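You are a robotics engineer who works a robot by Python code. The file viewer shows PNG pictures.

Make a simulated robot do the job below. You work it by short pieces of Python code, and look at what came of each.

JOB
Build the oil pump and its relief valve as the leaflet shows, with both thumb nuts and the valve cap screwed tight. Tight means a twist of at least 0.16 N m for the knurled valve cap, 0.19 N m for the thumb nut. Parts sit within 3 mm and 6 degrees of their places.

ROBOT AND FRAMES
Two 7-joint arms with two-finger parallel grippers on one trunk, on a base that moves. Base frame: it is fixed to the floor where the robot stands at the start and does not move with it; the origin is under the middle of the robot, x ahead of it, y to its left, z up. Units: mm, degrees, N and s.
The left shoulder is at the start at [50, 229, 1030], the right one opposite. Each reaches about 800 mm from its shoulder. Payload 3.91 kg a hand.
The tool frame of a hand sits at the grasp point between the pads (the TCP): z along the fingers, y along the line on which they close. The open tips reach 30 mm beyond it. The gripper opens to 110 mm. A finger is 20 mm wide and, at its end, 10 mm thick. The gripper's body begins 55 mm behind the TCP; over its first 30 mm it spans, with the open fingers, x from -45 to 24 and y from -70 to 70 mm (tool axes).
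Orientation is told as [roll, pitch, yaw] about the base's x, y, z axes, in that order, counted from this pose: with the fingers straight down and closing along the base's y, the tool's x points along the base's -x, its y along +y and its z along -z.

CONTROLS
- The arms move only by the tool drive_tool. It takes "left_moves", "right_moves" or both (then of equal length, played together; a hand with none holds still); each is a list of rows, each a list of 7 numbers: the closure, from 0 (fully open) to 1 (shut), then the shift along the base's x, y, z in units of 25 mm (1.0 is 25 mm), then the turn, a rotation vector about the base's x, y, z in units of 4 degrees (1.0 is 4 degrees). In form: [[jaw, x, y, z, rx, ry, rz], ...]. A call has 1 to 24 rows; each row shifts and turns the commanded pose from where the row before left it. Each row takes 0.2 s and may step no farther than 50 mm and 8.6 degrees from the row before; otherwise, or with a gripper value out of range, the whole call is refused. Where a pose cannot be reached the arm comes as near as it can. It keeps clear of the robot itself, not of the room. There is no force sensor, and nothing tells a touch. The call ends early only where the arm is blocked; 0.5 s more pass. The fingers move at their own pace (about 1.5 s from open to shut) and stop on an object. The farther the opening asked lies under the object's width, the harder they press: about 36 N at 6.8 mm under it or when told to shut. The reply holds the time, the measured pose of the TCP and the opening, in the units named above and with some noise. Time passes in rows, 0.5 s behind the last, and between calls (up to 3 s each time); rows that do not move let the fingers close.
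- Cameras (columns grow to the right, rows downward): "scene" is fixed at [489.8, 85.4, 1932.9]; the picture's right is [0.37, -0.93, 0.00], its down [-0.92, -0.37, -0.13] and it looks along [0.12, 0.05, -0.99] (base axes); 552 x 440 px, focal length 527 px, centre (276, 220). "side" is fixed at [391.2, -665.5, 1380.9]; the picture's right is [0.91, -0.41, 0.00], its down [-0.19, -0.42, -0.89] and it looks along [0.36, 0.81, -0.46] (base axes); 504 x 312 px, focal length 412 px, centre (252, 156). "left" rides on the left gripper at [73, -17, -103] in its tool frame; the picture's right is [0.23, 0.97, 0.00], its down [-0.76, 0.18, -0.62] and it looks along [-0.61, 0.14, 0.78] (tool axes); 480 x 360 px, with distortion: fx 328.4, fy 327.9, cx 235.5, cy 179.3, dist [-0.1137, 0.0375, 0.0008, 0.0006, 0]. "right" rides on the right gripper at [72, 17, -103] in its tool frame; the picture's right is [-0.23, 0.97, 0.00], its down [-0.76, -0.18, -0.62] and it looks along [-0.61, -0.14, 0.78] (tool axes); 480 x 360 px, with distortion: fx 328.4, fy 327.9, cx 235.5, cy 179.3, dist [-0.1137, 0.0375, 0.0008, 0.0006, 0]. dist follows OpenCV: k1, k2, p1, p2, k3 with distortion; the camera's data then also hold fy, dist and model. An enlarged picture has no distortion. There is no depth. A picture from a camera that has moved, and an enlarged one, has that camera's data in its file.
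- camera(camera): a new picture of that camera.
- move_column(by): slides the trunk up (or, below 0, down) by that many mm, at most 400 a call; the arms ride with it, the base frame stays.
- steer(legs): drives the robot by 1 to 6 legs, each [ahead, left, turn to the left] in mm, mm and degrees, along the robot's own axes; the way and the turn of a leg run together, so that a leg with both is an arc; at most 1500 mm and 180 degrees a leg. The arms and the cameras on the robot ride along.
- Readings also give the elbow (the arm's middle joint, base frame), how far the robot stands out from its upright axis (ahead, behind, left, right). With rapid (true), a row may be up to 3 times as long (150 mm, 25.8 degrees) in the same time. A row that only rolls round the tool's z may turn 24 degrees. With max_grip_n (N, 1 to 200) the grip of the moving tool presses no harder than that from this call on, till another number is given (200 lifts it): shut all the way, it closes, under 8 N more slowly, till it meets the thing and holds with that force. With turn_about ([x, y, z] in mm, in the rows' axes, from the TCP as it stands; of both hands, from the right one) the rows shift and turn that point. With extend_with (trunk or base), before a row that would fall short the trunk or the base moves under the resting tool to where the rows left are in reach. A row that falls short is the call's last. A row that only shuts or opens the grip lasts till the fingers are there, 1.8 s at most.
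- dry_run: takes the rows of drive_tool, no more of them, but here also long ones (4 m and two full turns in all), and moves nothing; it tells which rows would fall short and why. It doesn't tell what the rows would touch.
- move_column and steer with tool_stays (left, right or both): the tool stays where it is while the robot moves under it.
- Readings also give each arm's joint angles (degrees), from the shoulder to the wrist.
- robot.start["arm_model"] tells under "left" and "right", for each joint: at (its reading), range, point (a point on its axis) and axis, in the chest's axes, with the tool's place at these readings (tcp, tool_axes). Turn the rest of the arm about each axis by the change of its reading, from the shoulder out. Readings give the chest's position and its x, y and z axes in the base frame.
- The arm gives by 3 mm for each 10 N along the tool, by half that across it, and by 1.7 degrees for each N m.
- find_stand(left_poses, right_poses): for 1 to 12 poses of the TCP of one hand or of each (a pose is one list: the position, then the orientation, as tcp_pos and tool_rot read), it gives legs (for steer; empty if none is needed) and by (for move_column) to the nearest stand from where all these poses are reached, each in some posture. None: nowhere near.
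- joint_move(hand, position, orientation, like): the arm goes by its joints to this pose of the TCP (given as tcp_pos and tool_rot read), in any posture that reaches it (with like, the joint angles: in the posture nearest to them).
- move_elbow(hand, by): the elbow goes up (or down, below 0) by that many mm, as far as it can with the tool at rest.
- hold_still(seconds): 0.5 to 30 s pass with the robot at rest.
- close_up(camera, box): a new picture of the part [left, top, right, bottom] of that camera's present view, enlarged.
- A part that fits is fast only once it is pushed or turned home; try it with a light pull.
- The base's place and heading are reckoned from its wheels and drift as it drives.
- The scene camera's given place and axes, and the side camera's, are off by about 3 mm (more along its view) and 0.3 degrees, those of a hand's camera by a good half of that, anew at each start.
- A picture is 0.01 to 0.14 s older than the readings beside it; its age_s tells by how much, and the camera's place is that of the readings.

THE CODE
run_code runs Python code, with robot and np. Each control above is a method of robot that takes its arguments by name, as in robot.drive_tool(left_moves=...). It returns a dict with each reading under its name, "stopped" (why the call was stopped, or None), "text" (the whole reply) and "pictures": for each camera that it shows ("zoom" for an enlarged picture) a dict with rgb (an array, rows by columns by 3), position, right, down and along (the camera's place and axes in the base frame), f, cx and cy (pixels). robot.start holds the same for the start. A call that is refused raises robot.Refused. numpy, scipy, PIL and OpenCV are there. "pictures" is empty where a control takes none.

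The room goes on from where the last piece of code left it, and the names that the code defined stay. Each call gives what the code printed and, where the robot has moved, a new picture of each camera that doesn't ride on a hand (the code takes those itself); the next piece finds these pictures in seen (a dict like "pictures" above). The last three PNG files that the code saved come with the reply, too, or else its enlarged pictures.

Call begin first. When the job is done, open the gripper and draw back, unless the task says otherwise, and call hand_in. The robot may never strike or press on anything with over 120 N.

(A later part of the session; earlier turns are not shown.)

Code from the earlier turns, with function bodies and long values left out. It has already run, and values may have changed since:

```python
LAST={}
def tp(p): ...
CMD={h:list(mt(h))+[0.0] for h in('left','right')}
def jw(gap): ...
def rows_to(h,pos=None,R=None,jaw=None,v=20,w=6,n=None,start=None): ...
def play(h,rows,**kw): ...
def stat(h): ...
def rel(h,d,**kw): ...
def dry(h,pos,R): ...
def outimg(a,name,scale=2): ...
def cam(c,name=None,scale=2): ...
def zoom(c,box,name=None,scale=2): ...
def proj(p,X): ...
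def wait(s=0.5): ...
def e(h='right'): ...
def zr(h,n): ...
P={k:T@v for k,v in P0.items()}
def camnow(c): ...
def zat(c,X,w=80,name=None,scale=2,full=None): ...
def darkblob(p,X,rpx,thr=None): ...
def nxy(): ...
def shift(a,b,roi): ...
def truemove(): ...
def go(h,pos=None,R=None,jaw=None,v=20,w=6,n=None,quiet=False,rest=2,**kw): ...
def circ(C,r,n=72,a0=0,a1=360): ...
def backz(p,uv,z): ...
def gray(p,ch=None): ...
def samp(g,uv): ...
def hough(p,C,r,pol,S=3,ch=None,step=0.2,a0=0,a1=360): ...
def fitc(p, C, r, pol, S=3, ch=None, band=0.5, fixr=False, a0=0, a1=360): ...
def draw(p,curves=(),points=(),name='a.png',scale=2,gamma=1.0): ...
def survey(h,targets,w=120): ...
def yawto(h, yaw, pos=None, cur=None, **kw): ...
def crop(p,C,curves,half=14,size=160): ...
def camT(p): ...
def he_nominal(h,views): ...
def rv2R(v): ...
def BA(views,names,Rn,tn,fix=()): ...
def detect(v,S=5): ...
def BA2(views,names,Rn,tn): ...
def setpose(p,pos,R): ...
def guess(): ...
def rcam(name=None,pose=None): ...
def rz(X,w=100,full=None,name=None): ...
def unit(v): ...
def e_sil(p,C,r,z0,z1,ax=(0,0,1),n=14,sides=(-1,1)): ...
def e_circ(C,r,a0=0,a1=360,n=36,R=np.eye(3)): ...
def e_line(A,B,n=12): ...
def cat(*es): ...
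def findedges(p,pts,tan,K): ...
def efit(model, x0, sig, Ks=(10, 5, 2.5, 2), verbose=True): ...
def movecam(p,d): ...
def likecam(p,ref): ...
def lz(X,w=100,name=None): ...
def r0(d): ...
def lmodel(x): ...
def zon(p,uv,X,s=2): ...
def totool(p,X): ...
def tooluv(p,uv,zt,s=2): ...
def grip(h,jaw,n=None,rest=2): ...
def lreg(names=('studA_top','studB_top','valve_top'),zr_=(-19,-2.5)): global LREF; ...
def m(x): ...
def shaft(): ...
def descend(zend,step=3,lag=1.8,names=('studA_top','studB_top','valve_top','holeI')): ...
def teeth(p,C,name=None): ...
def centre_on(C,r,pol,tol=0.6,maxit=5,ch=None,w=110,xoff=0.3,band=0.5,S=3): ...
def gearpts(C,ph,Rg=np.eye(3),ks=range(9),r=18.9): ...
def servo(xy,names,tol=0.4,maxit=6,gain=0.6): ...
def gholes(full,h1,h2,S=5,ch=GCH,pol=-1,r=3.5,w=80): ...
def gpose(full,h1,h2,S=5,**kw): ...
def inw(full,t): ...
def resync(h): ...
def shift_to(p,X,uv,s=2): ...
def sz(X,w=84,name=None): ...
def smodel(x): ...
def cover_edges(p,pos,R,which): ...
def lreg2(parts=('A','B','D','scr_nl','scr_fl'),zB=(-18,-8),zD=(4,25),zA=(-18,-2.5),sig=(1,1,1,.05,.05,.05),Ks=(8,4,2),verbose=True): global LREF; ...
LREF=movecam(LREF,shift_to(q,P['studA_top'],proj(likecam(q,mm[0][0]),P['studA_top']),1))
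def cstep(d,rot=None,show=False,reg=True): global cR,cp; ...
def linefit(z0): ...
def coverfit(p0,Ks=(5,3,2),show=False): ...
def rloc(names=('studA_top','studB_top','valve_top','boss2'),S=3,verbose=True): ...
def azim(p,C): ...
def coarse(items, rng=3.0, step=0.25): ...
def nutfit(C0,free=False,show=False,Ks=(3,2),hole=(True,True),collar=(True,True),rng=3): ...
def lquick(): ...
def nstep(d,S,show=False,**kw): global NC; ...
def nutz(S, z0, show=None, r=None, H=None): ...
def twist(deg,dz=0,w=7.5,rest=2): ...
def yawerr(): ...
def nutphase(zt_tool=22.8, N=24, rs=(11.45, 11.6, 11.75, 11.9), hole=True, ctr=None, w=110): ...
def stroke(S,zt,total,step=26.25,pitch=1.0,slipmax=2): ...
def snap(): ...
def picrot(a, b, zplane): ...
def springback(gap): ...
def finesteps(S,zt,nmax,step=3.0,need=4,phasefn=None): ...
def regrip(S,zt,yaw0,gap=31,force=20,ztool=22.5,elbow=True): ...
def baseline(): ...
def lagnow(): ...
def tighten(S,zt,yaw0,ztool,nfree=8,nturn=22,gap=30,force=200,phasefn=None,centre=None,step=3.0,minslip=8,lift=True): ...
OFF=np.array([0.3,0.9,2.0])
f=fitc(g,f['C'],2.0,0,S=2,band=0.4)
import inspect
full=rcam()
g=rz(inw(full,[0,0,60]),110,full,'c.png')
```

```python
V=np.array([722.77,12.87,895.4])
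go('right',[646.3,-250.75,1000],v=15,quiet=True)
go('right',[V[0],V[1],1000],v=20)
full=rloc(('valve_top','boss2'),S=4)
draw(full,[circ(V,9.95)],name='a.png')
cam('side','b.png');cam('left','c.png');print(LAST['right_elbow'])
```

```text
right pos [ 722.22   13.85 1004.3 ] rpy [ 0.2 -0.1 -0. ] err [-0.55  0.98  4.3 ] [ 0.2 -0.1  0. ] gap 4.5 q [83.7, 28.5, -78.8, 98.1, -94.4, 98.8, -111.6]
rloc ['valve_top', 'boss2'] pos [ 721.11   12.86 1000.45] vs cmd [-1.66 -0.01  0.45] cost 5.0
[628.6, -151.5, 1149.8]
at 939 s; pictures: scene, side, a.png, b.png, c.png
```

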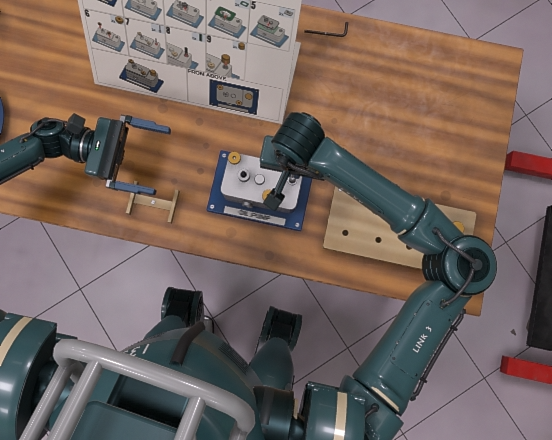

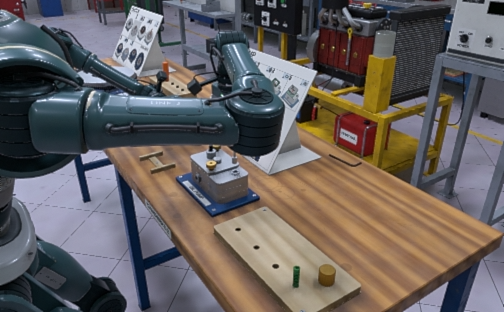

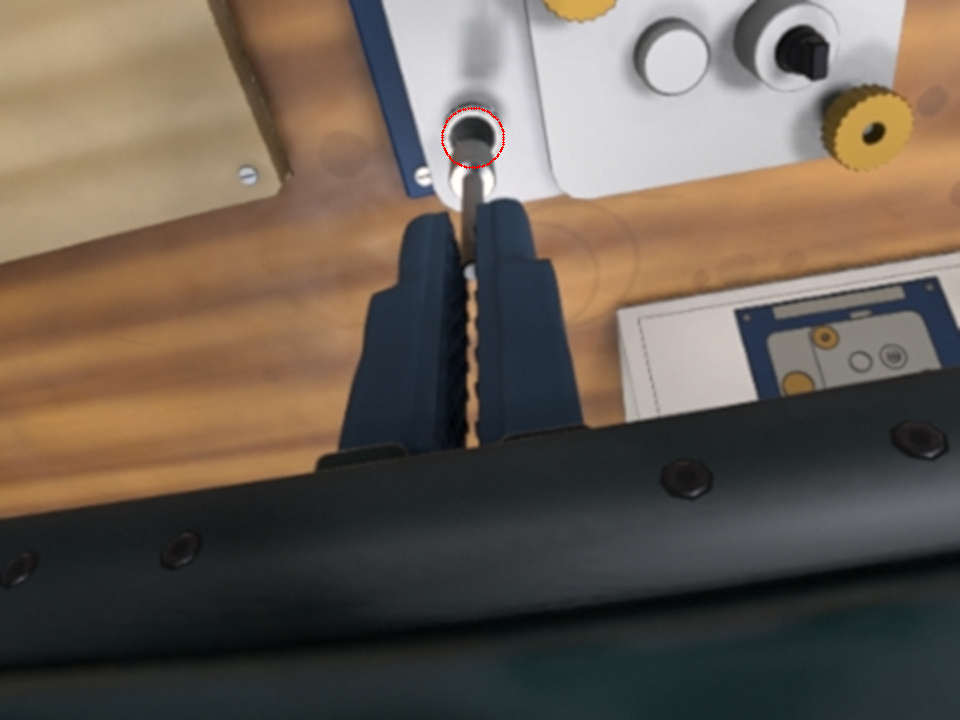

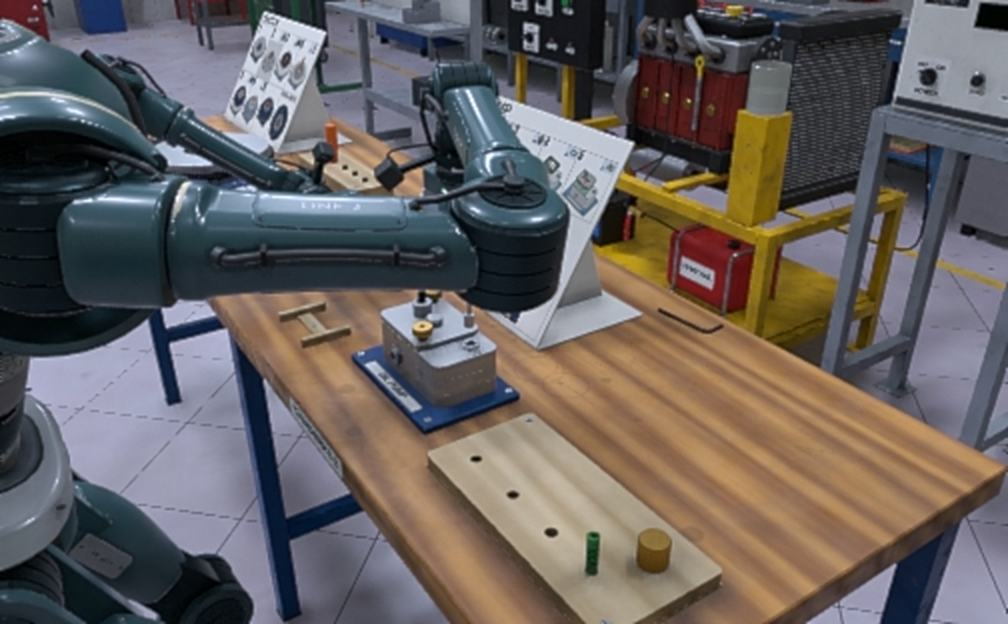

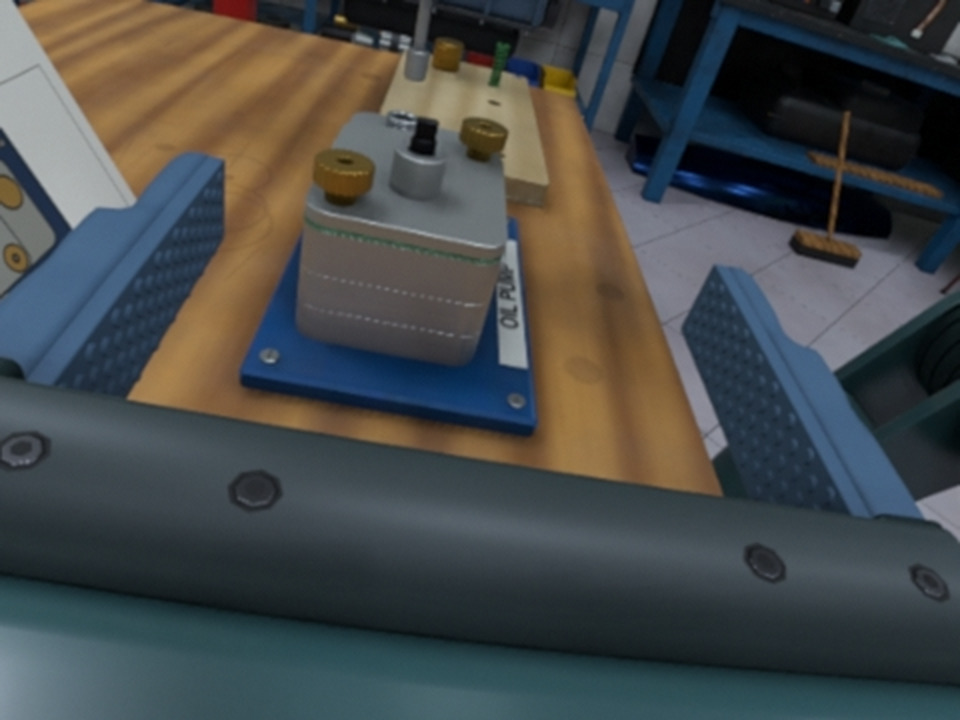

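```python
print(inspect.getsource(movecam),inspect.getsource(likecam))
print(CMD['left'],LREF['position'])
rel('left',[25,0,0],v=10)
LREF0=dict(LREF)
LREF=movecam(LREF,np.array([25,0,0,0,0,0.]))
print(LREF['position'])
m=lreg2(parts=('scr_nl','scr_fl','V'),sig=(2,1,2,.1,.1,.1),Ks=(14,8,4,2))
q=lz(V+[0,0,15],80);draw(q,[m[2][1][0]],name='a.png')
draw(m[0][0],[m[0][1][0]],name='b.png')
s_=sz(V+[0,0,15],60);draw(s_,[circ(V,9.95),circ(P['valve_top'],6.8)],name='c.png')
```

```text
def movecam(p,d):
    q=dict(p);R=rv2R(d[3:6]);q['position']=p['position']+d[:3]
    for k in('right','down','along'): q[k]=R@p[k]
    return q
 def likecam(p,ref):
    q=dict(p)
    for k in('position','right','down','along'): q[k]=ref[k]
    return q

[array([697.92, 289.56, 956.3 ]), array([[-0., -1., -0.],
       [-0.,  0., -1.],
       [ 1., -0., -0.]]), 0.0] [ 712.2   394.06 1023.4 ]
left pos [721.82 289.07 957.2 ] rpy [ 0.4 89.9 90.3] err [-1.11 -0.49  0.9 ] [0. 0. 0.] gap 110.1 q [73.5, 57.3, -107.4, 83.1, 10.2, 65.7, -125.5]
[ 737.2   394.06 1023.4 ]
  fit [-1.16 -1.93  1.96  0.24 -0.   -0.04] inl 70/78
at 940 s; pictures: scene, side, a.png, b.png, c.png
```

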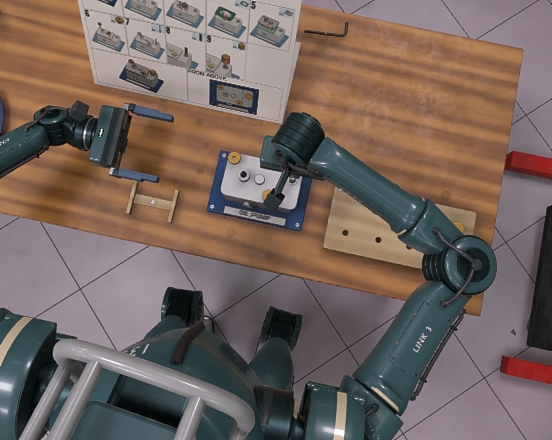

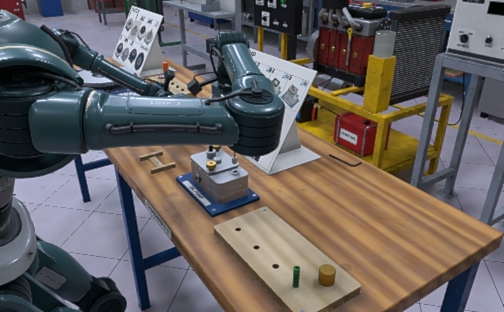

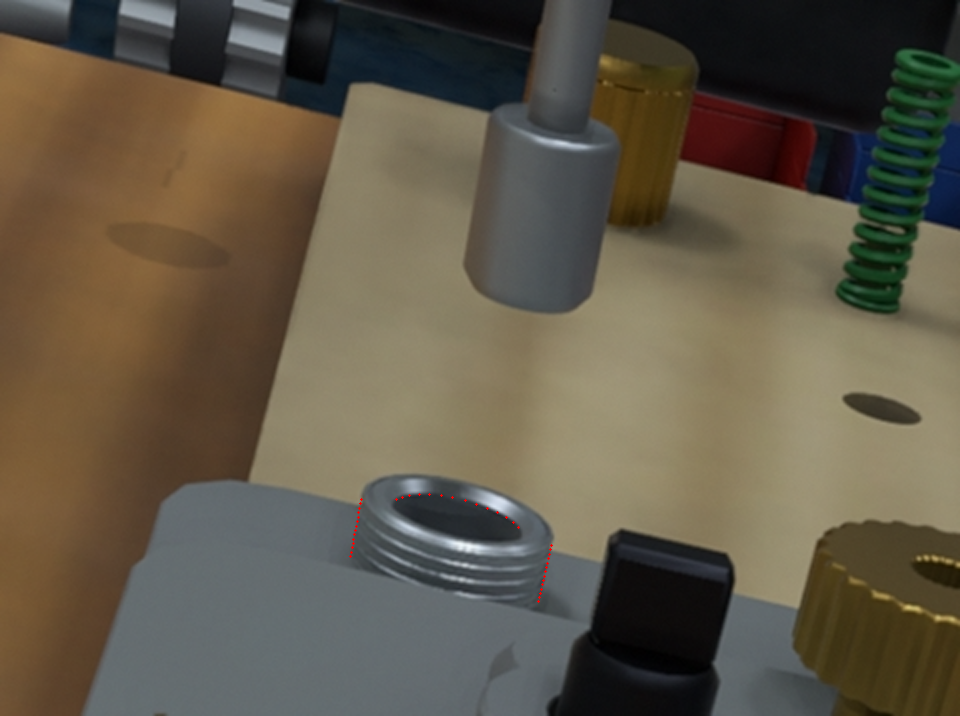

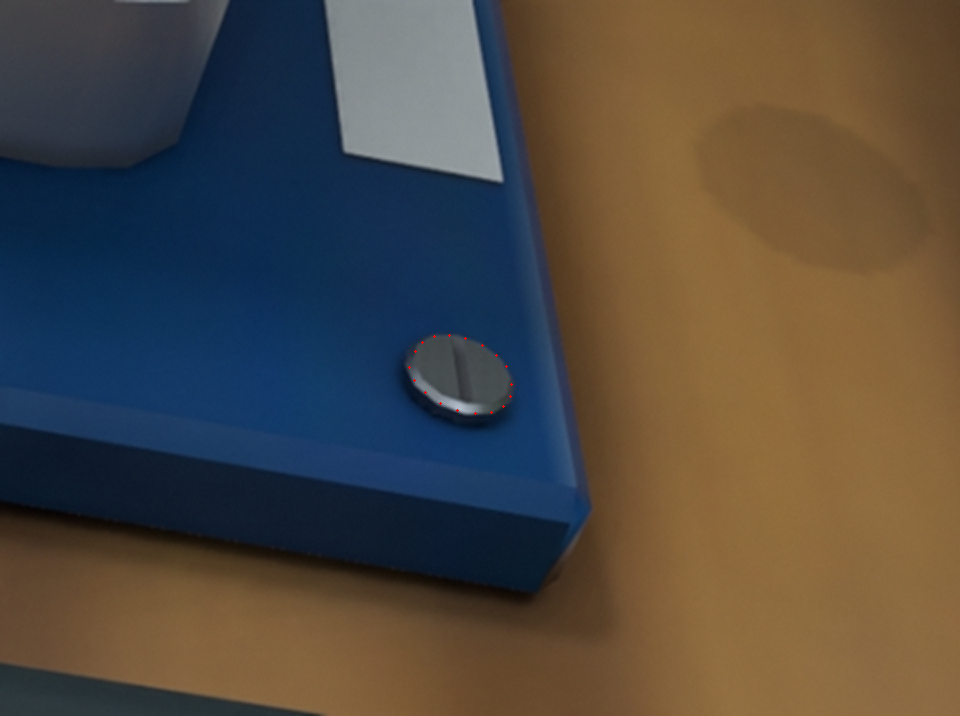

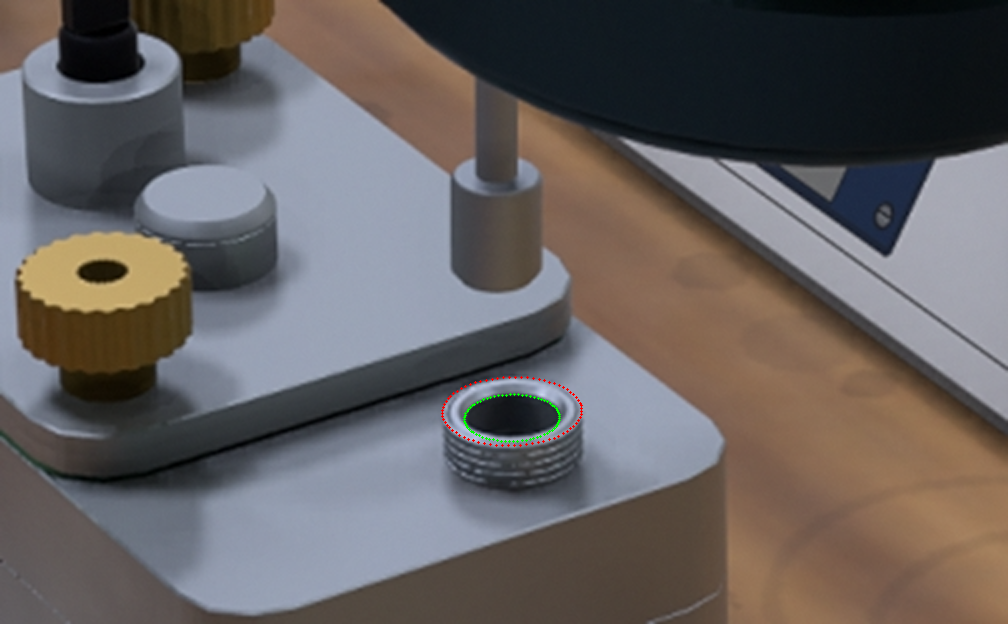

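```python
def plfit(C0,show=True,useR=True,rng=3,stem=True,zlo=2.5):
    # C = centre of the head's bottom
    C0=np.array(C0,float);q=lz(C0+[0,0,8],80);s_=sz(C0+[0,0,8],84)
    ps=[q,s_]
    if useR:
        full=rloc(('valve_top','boss2'),S=4);ps.append(rz(C0+[0,0,10],80,full))
    def model(x):
        C=x[:3];r=x[3];ax=unit([x[4]/100,x[5]/100,1]);out=[]
        for i,p_ in enumerate(ps):
            az=azim(p_,C);es=[e_sil(p_,C,r,zlo,14.5,ax=ax,n=10)]
            if i<2:
                es.append(e_circ(C+ax*16,r-0.3,az+180-75,az+180-40,5));es.append(e_circ(C+ax*16,r-0.3,az+180+40,az+180+75,5))
            if stem: es.append(e_sil(p_,C,2.85,24,38 if i<2 else 34,ax=ax,n=8))
            out.append((p_,cat(*es)))
        return out
    C0=C0+coarse(model(np.r_[C0,6.3,0,0]),rng)
    x=efit(model,np.r_[C0,6.3,0,0],[3,3,3,.3,2,2],Ks=(4,3,2))
    if show:
        for (p_,e_),nm in zip(model(x),('a.png','b.png','c.png')): draw(p_,[e_[0],circ(x[:3],x[3]-0.7)],name=nm)
    return x
PL=plfit([721.5,12.9,920]);print(PL[:3]-V)
```

```text
rloc ['valve_top', 'boss2'] pos [ 721.22   12.99 1000.32] vs cmd [-1.55  0.12  0.32] cost 4.7
  fit [720.75  13.17 917.71   6.42   1.6   -0.08] inl 104/128
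[-2.02  0.3  22.31]
at 940 s; pictures: a.png, b.png, c.png
```

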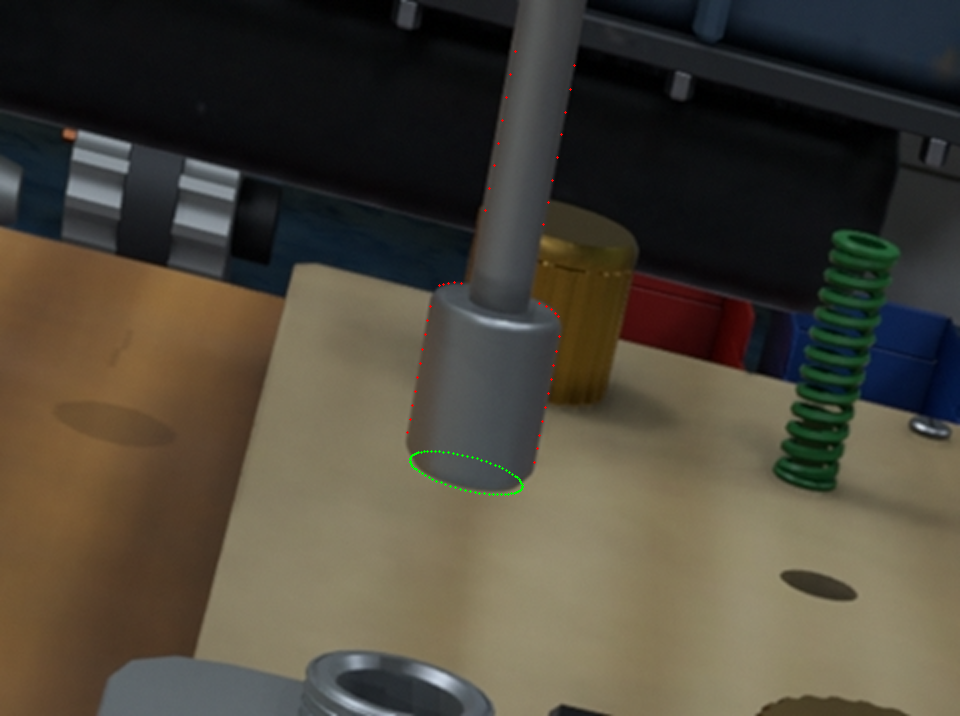

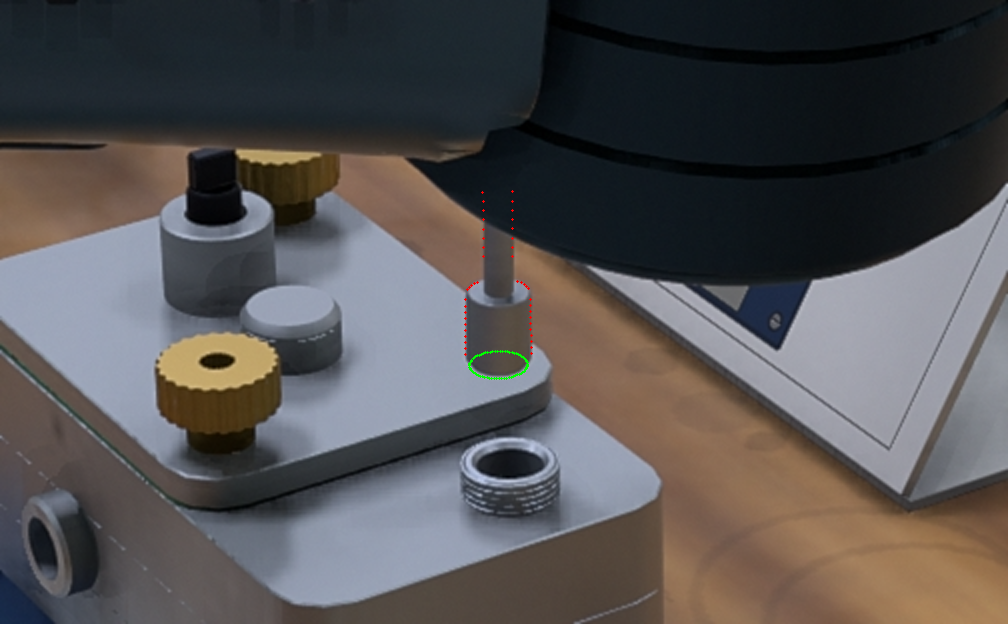

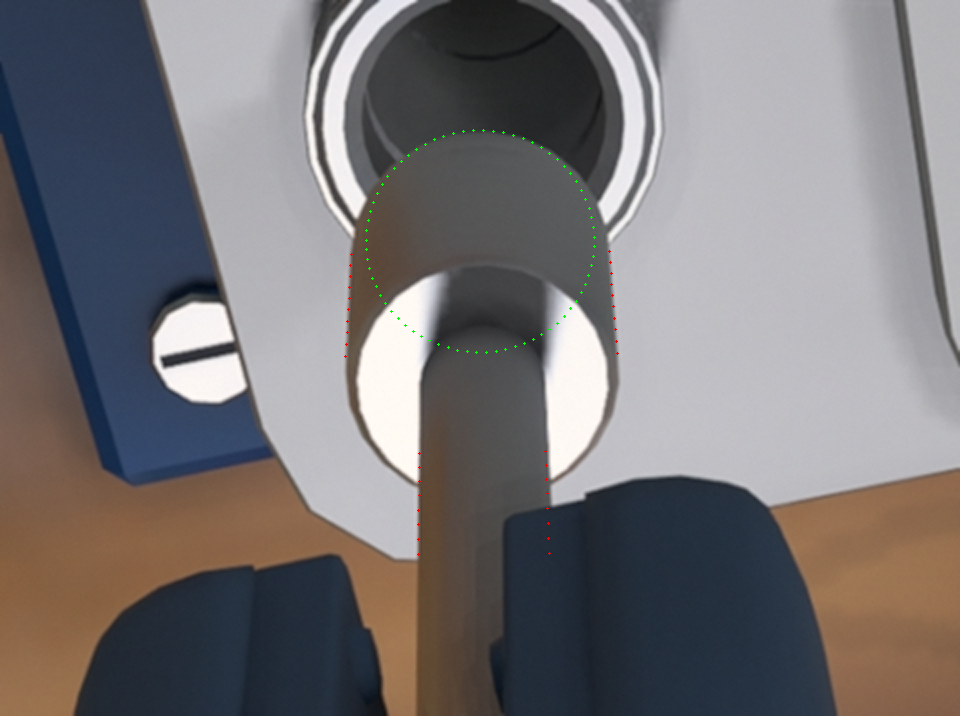

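```python
def plstep(d,**kw):
    global PL
    rel('right',d,v=3,quiet=True);lquick();PL=plfit(PL[:3]+d,**kw);print('  off',PL[:3]-V,'cmd',CMD['right'][0],'bottom-cmd %.2f'%(PL[2]-CMD['right'][0][2]))
plstep([1.8,-0.2,-18])
```

```text
rloc ['valve_top', 'boss2'] pos [723.72  12.17 981.86] vs cmd [-0.85 -0.5  -0.14] cost 4.5
  fit [723.34  12.48 899.16   6.43   1.78  -0.33] inl 96/128
  off [ 0.57 -0.39  3.76] cmd [724.57  12.67 982.  ] bottom-cmd -82.84
at 942 s; pictures: scene, side, a.png, b.png, c.png
```

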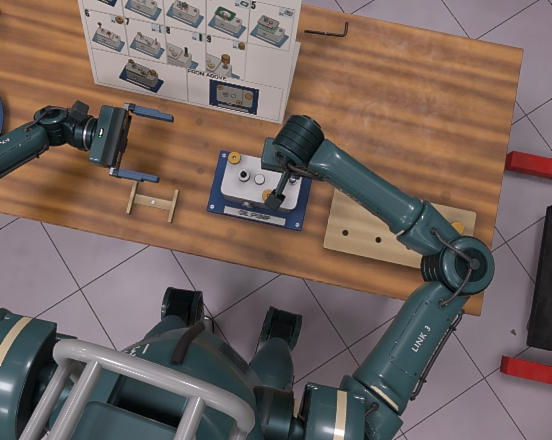

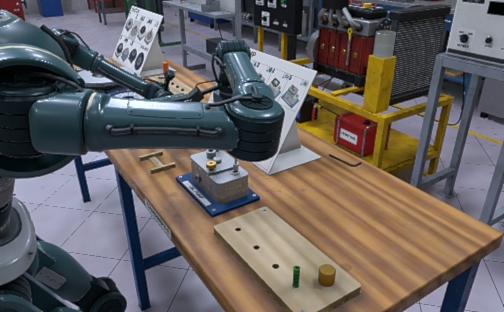

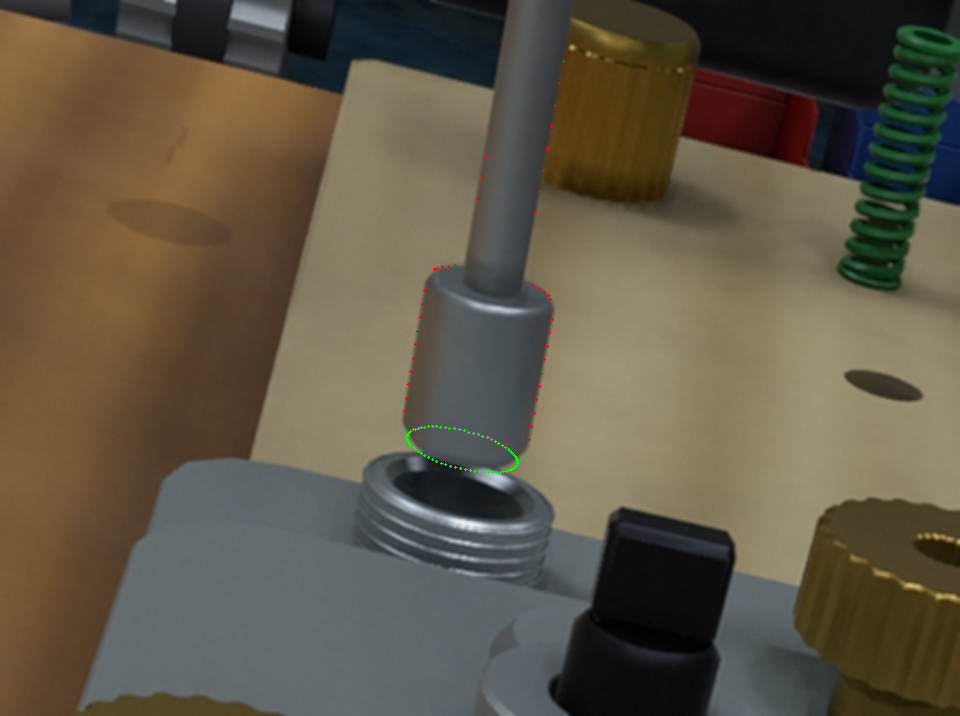

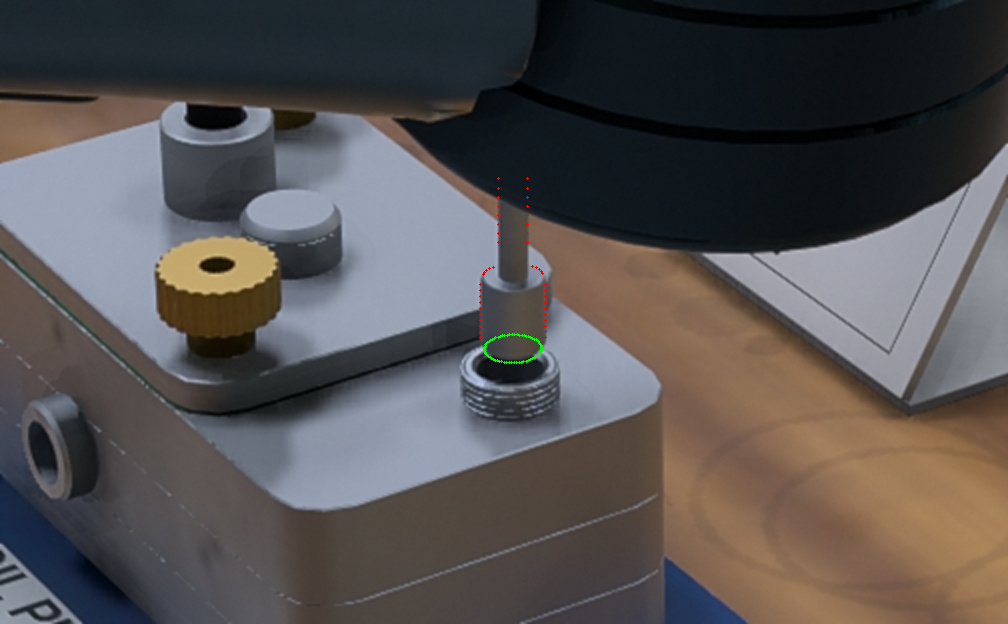

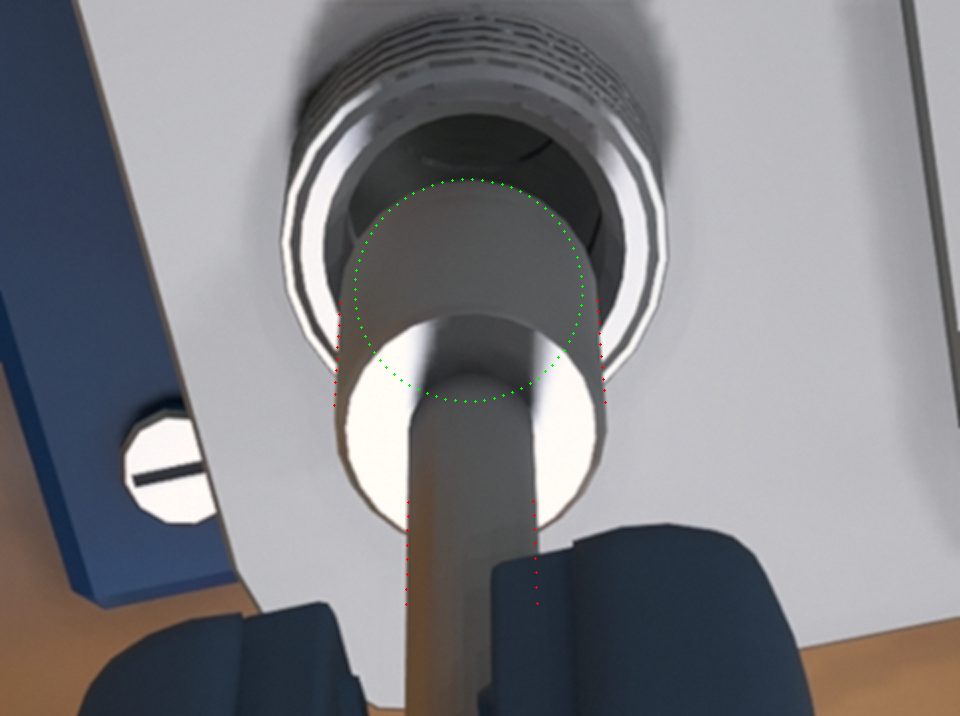

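```python
plstep([-0.6,0.4,-2.5],show=False,rng=1.5)
d=V[:2]-PL[:2]
plstep([*(d*0.7),-2.5],show=False,rng=1.5)
d=V[:2]-PL[:2]
plstep([*(d*0.5),-2.5],rng=1.5,zlo=7)
```

```text
rloc ['boss2'] pos [723.78  13.35 979.88] vs cmd [-0.19  0.28  0.38] cost 0.1
  fit [723.18  13.5  897.16   6.43   1.95  -0.1 ] inl 101/128
  off [0.41 0.63 1.76] cmd [723.97  13.07 979.5 ] bottom-cmd -82.34
rloc ['boss2'] pos [723.15  12.15 977.36] vs cmd [-0.53 -0.48  0.36] cost 0.1
  fit [722.44  12.35 895.     6.43   1.93  -0.08] inl 110/128
  off [-0.33 -0.52 -0.4 ] cmd [723.68  12.63 977.  ] bottom-cmd -82.00
rloc ['boss2'] pos [723.8   13.54 974.68] vs cmd [-0.04  0.65  0.18] cost 0.3
  fit [722.86  13.59 892.79   6.44   2.74   0.12] inl 110/128
  off [ 0.09  0.72 -2.61] cmd [723.85  12.89 974.5 ] bottom-cmd -81.71
at 945 s; pictures: scene, side, a.png, b.png, c.png
```

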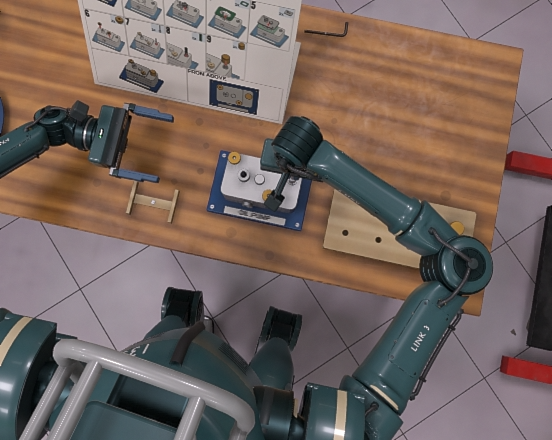

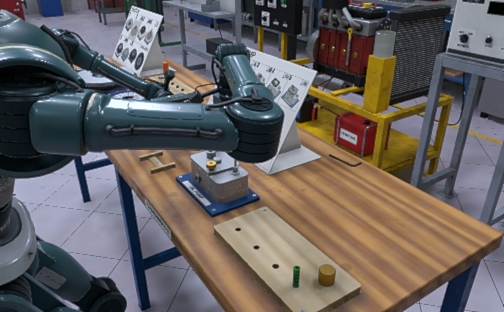

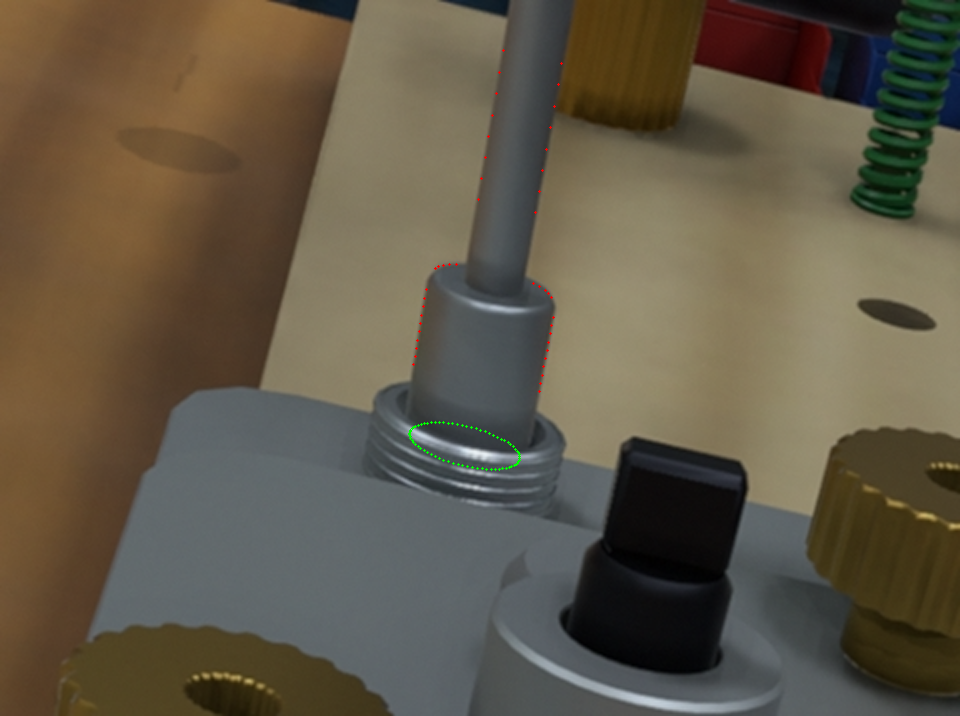

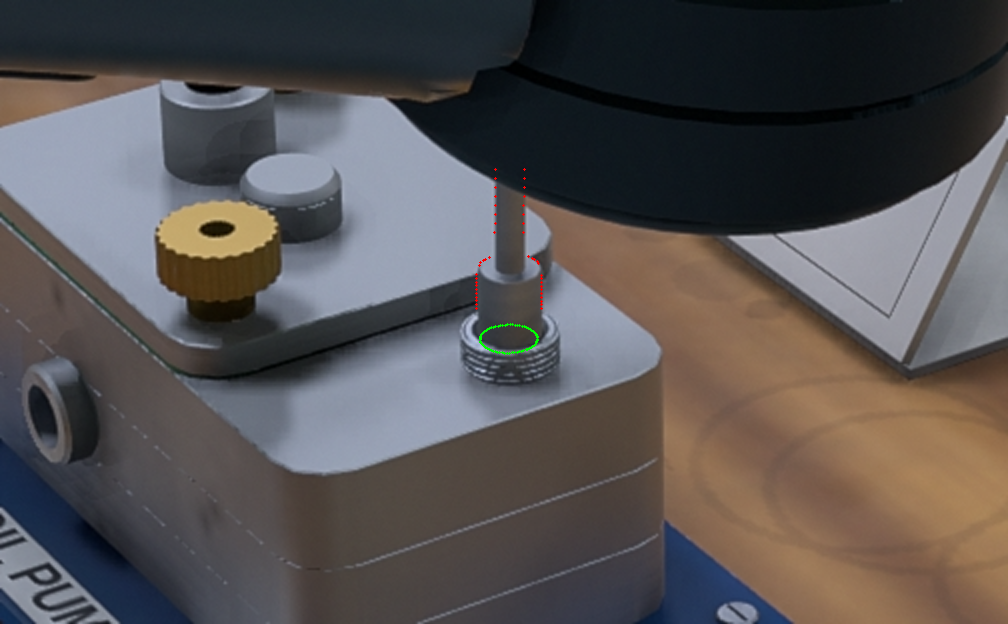

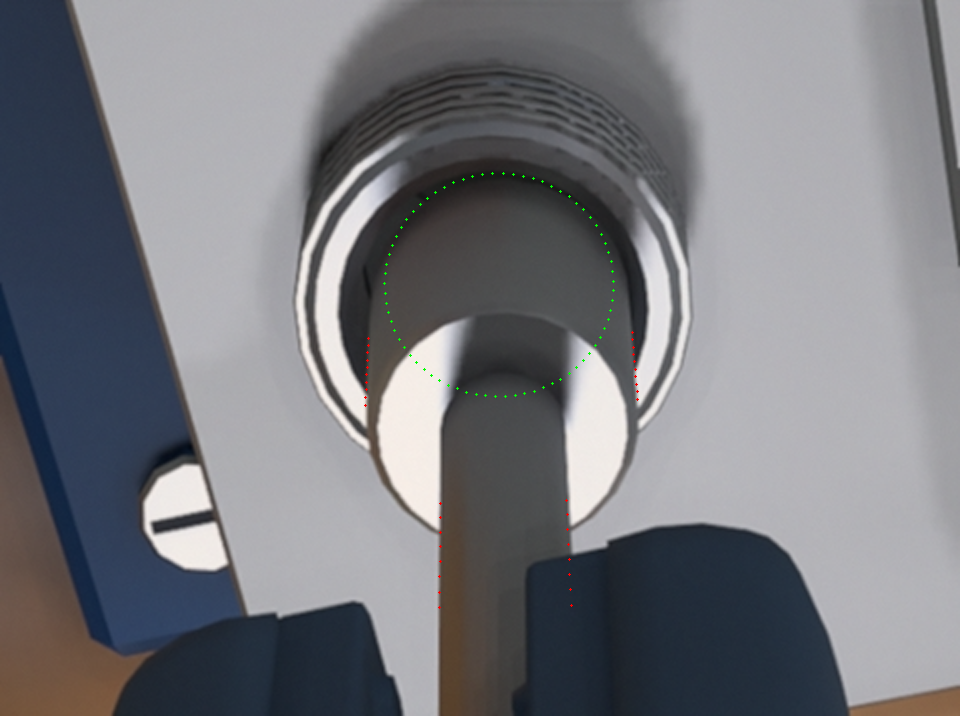

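```python
def stemtop():
    full=rcam();g=rz(inw(full,[-0.5,0.2,19.5]),60,full)
    a=g['rgb'].astype(float).mean(2);u=proj(g,inw(full,[-0.5,0.2,19.5]))
    m=a>0.75*np.percentile(a,99.9);ys,xs=np.nonzero(m);k=(np.abs(xs-u[0])<60)&(np.abs(ys-u[1])<90)
    return (np.round(xs[k].mean()-u[0],1),np.round(ys[k].mean()-u[1],1),k.sum()) if k.sum() else None,g
print(stemtop()[0])
def pldown(zend,step=4,xy=(723.45,12.75)):
    while CMD['right'][0][2]>zend+0.01:
        rel('right',[0,0,-min(step,CMD['right'][0][2]-zend)],v=2,quiet=True)
        full=rloc(('boss2','valve_top'),S=4);d=full['pose'][0]-CMD['right'][0];st=stemtop()
        print('    stem',st[0],'err',e()-OFF)
        if d[2]>1.6: print('LAG');break
    outimg(st[1]['rgb'],'b.png')
rel('right',[-0.3,-0.3,0],quiet=True)
pldown(946)
lz(V+[0,0,15],80,'a.png');
```

```text
(np.float64(-4.1), np.float64(4.5), np.int64(843))
rloc ['boss2'] pos [723.59  13.2  971.72] vs cmd [0.05 0.61 1.22] cost 0.2
    stem (np.float64(-4.2), np.float64(4.4), np.int64(852)) err [-0.6   0.39  2.2 ]
rloc ['boss2'] pos [723.48  12.53 966.99] vs cmd [-0.06 -0.06  0.49] cost 0.0
    stem (np.float64(-6.2), np.float64(1.3), np.int64(893)) err [ 0.43 -0.09  1.3 ]
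rloc ['boss2'] pos [724.19  12.32 963.07] vs cmd [ 0.64 -0.27  0.57] cost 0.2
    stem (np.float64(-6.1), np.float64(2.2), np.int64(829)) err [0.58 0.19 1.2 ]
rloc ['boss2', 'valve_top'] pos [724.03  12.17 959.42] vs cmd [ 0.48 -0.42  0.92] cost 4.3
    stem (np.float64(-6.4), np.float64(2.8), np.int64(838)) err [ 2.16 -0.69  0.9 ]
rloc ['boss2'] pos [724.23  12.31 955.56] vs cmd [ 0.69 -0.28  1.06] cost 0.0
    stem (np.float64(-6.4), np.float64(2.5), np.int64(843)) err [ 0.97 -0.49  2.2 ]
rloc ['boss2'] pos [723.34  12.43 951.46] vs cmd [-0.21 -0.16  0.96] cost 0.1
    stem (np.float64(-6.9), np.float64(0.7), np.int64(946)) err [-0.78  0.52  2.3 ]
rloc ['boss2', 'valve_top'] pos [722.99  12.11 947.82] vs cmd [-0.56 -0.48  1.32] cost 6.0
    stem (np.float64(-6.4), np.float64(17.2), np.int64(1525)) err [-0.45  0.06  2.  ]
rloc ['boss2', 'valve_top'] pos [722.27  12.17 946.8 ] vs cmd [-1.28 -0.42  0.8 ] cost 5.7
    stem (np.float64(-6.4), np.float64(25.7), np.int64(1980)) err [-1.21 -0.83  1.8 ]
at 952 s; pictures: scene, side, b.png, a.png
```

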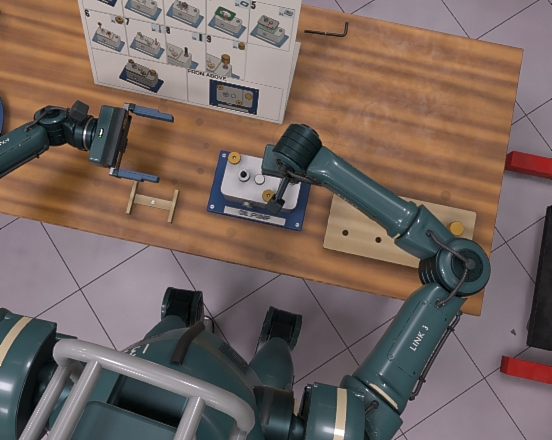

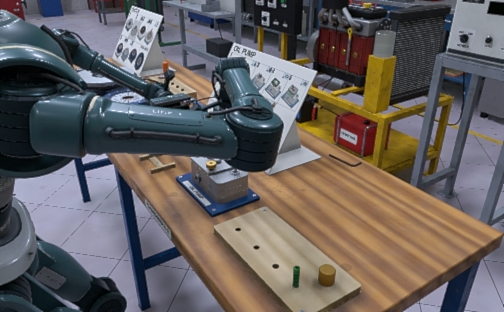

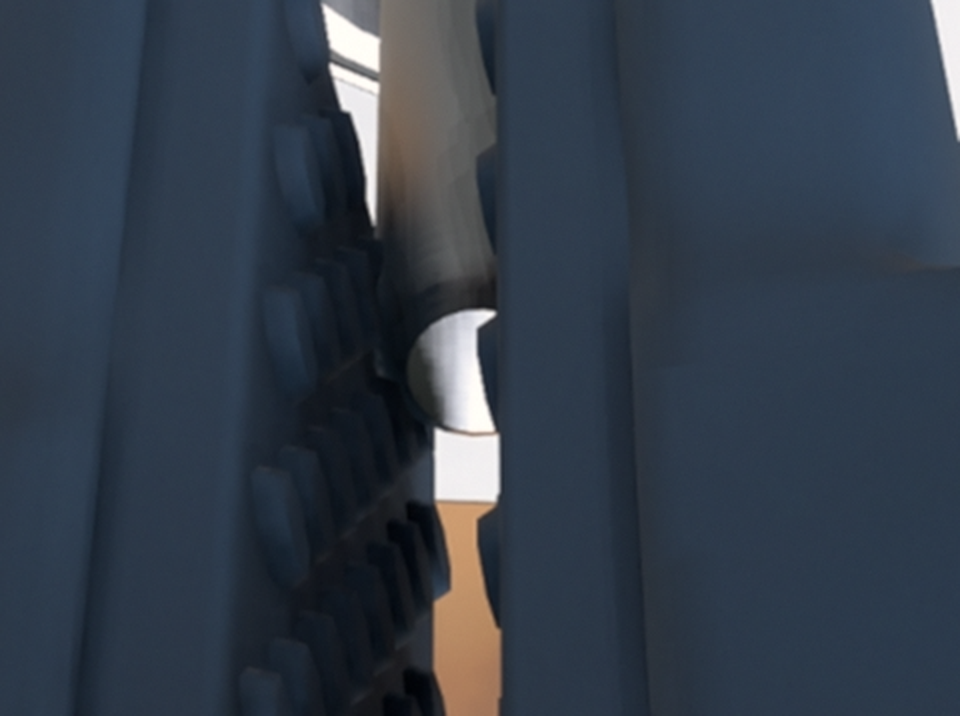

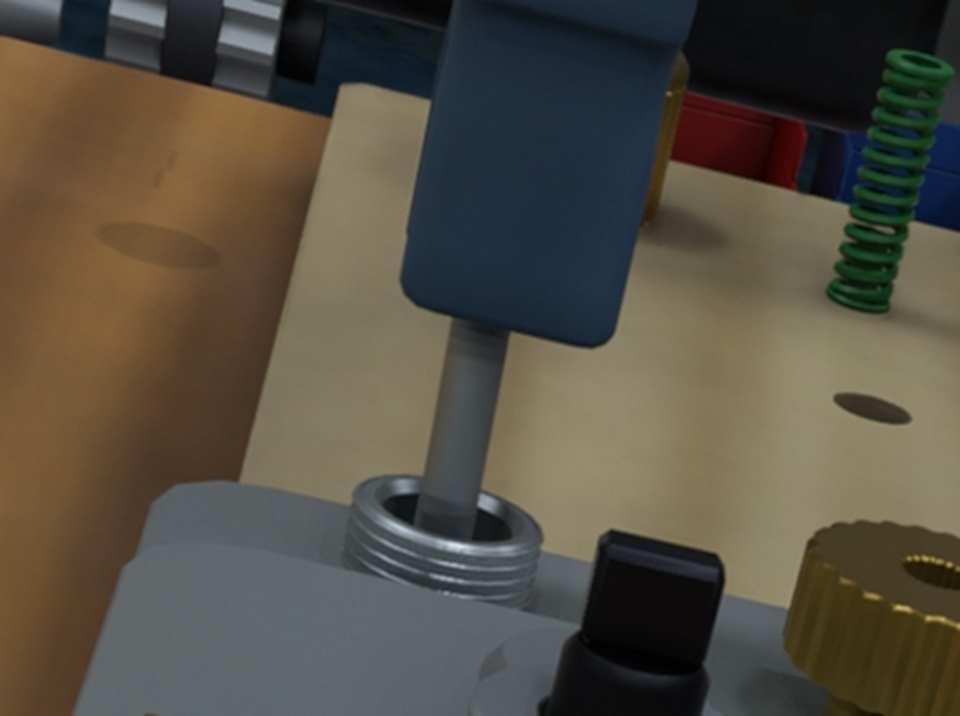

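```python
def pldown(zend,step=3,lagmax=1.9):
    while CMD['right'][0][2]>zend+0.01:
        rel('right',[0,0,-min(step,CMD['right'][0][2]-zend)],v=2,quiet=True)
        full=rloc(('boss2',),S=4);d=full['pose'][0]-CMD['right'][0]
        print('    err',e()-OFF)
        if d[2]>lagmax: print('LAG');break
    outimg(stemtop()[1]['rgb'],'b.png')
pldown(928)
lz(V+[0,0,15],80,'a.png');
```

```text
rloc ['boss2'] pos [723.29  12.63 943.53] vs cmd [-0.25  0.04  0.53] cost 0.1
    err [0.12 0.47 1.6 ]
rloc ['boss2'] pos [724.14  13.15 940.63] vs cmd [0.59 0.56 0.63] cost 0.1
    err [1.74 1.62 1.7 ]
rloc ['boss2'] pos [722.61  12.45 937.64] vs cmd [-0.94 -0.14  0.64] cost 0.1
    err [-1.93  0.31  1.7 ]
rloc ['boss2'] pos [722.15  12.73 934.79] vs cmd [-1.39  0.14  0.79] cost 0.3
    err [-1.64  0.26  2.4 ]
rloc ['boss2'] pos [722.75  13.   931.38] vs cmd [-0.8   0.41  0.38] cost 0.4
    err [-0.22  0.22  1.3 ]
rloc ['boss2'] pos [723.3   13.46 929.06] vs cmd [-0.25  0.87  1.06] cost 0.3
    err [0.83 1.67 2.9 ]
at 959 s; pictures: scene, side, b.png, a.png
```

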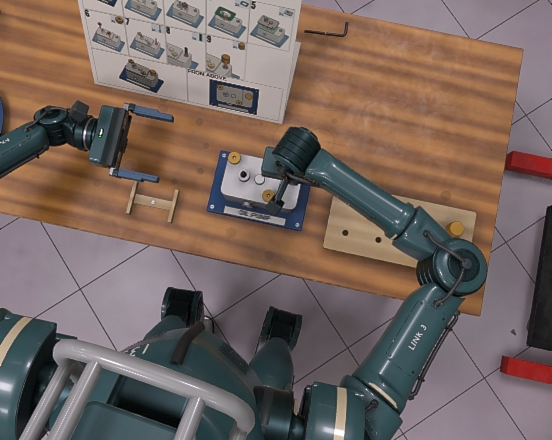

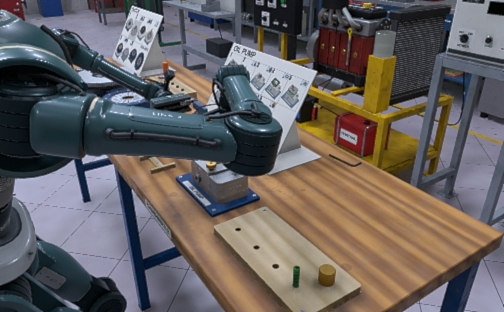

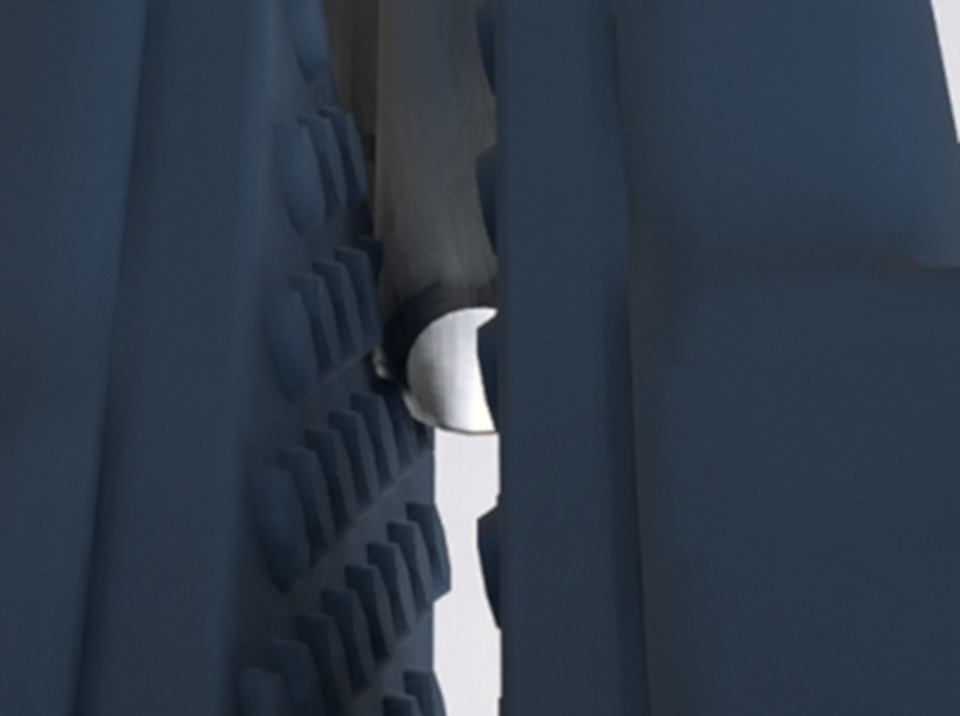

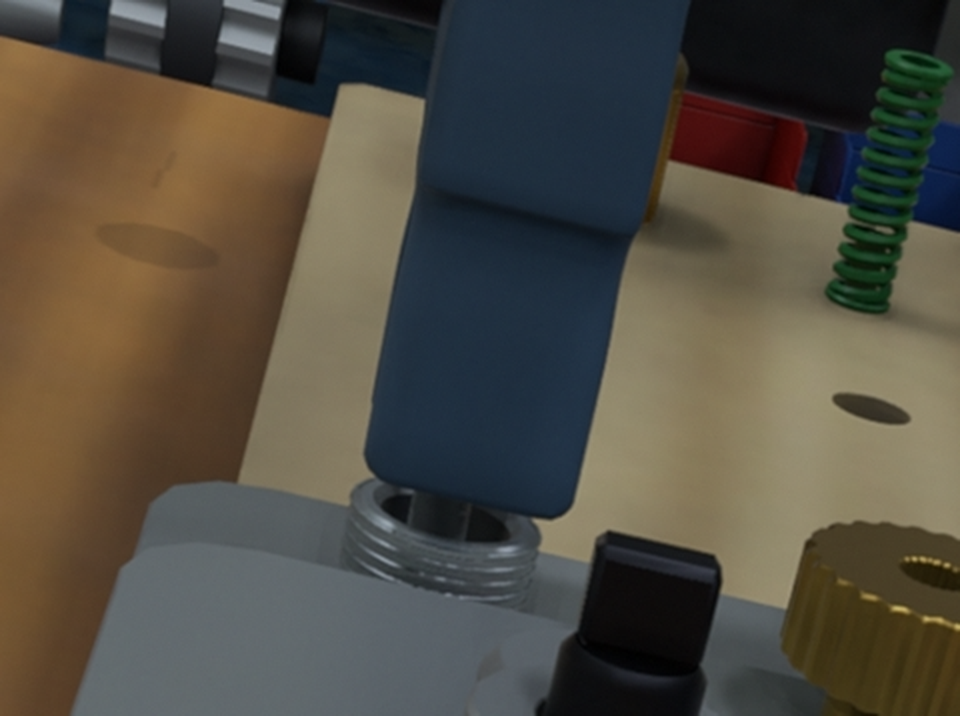

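```python
pldown(925.5,step=1.25,lagmax=2.4)
lz(V+[0,0,15],80,'a.png');
```

```text
rloc ['boss2'] pos [723.47  13.73 928.51] vs cmd [-0.07  1.14  1.76] cost 0.2
    err [0.75 1.78 4.05]
rloc [] pos [723.85  13.44 927.88] vs cmd [0.3  0.85 2.38] cost 0.0
    err [0.67 1.9  5.3 ]
at 960 s; pictures: scene, side, b.png, a.png
```

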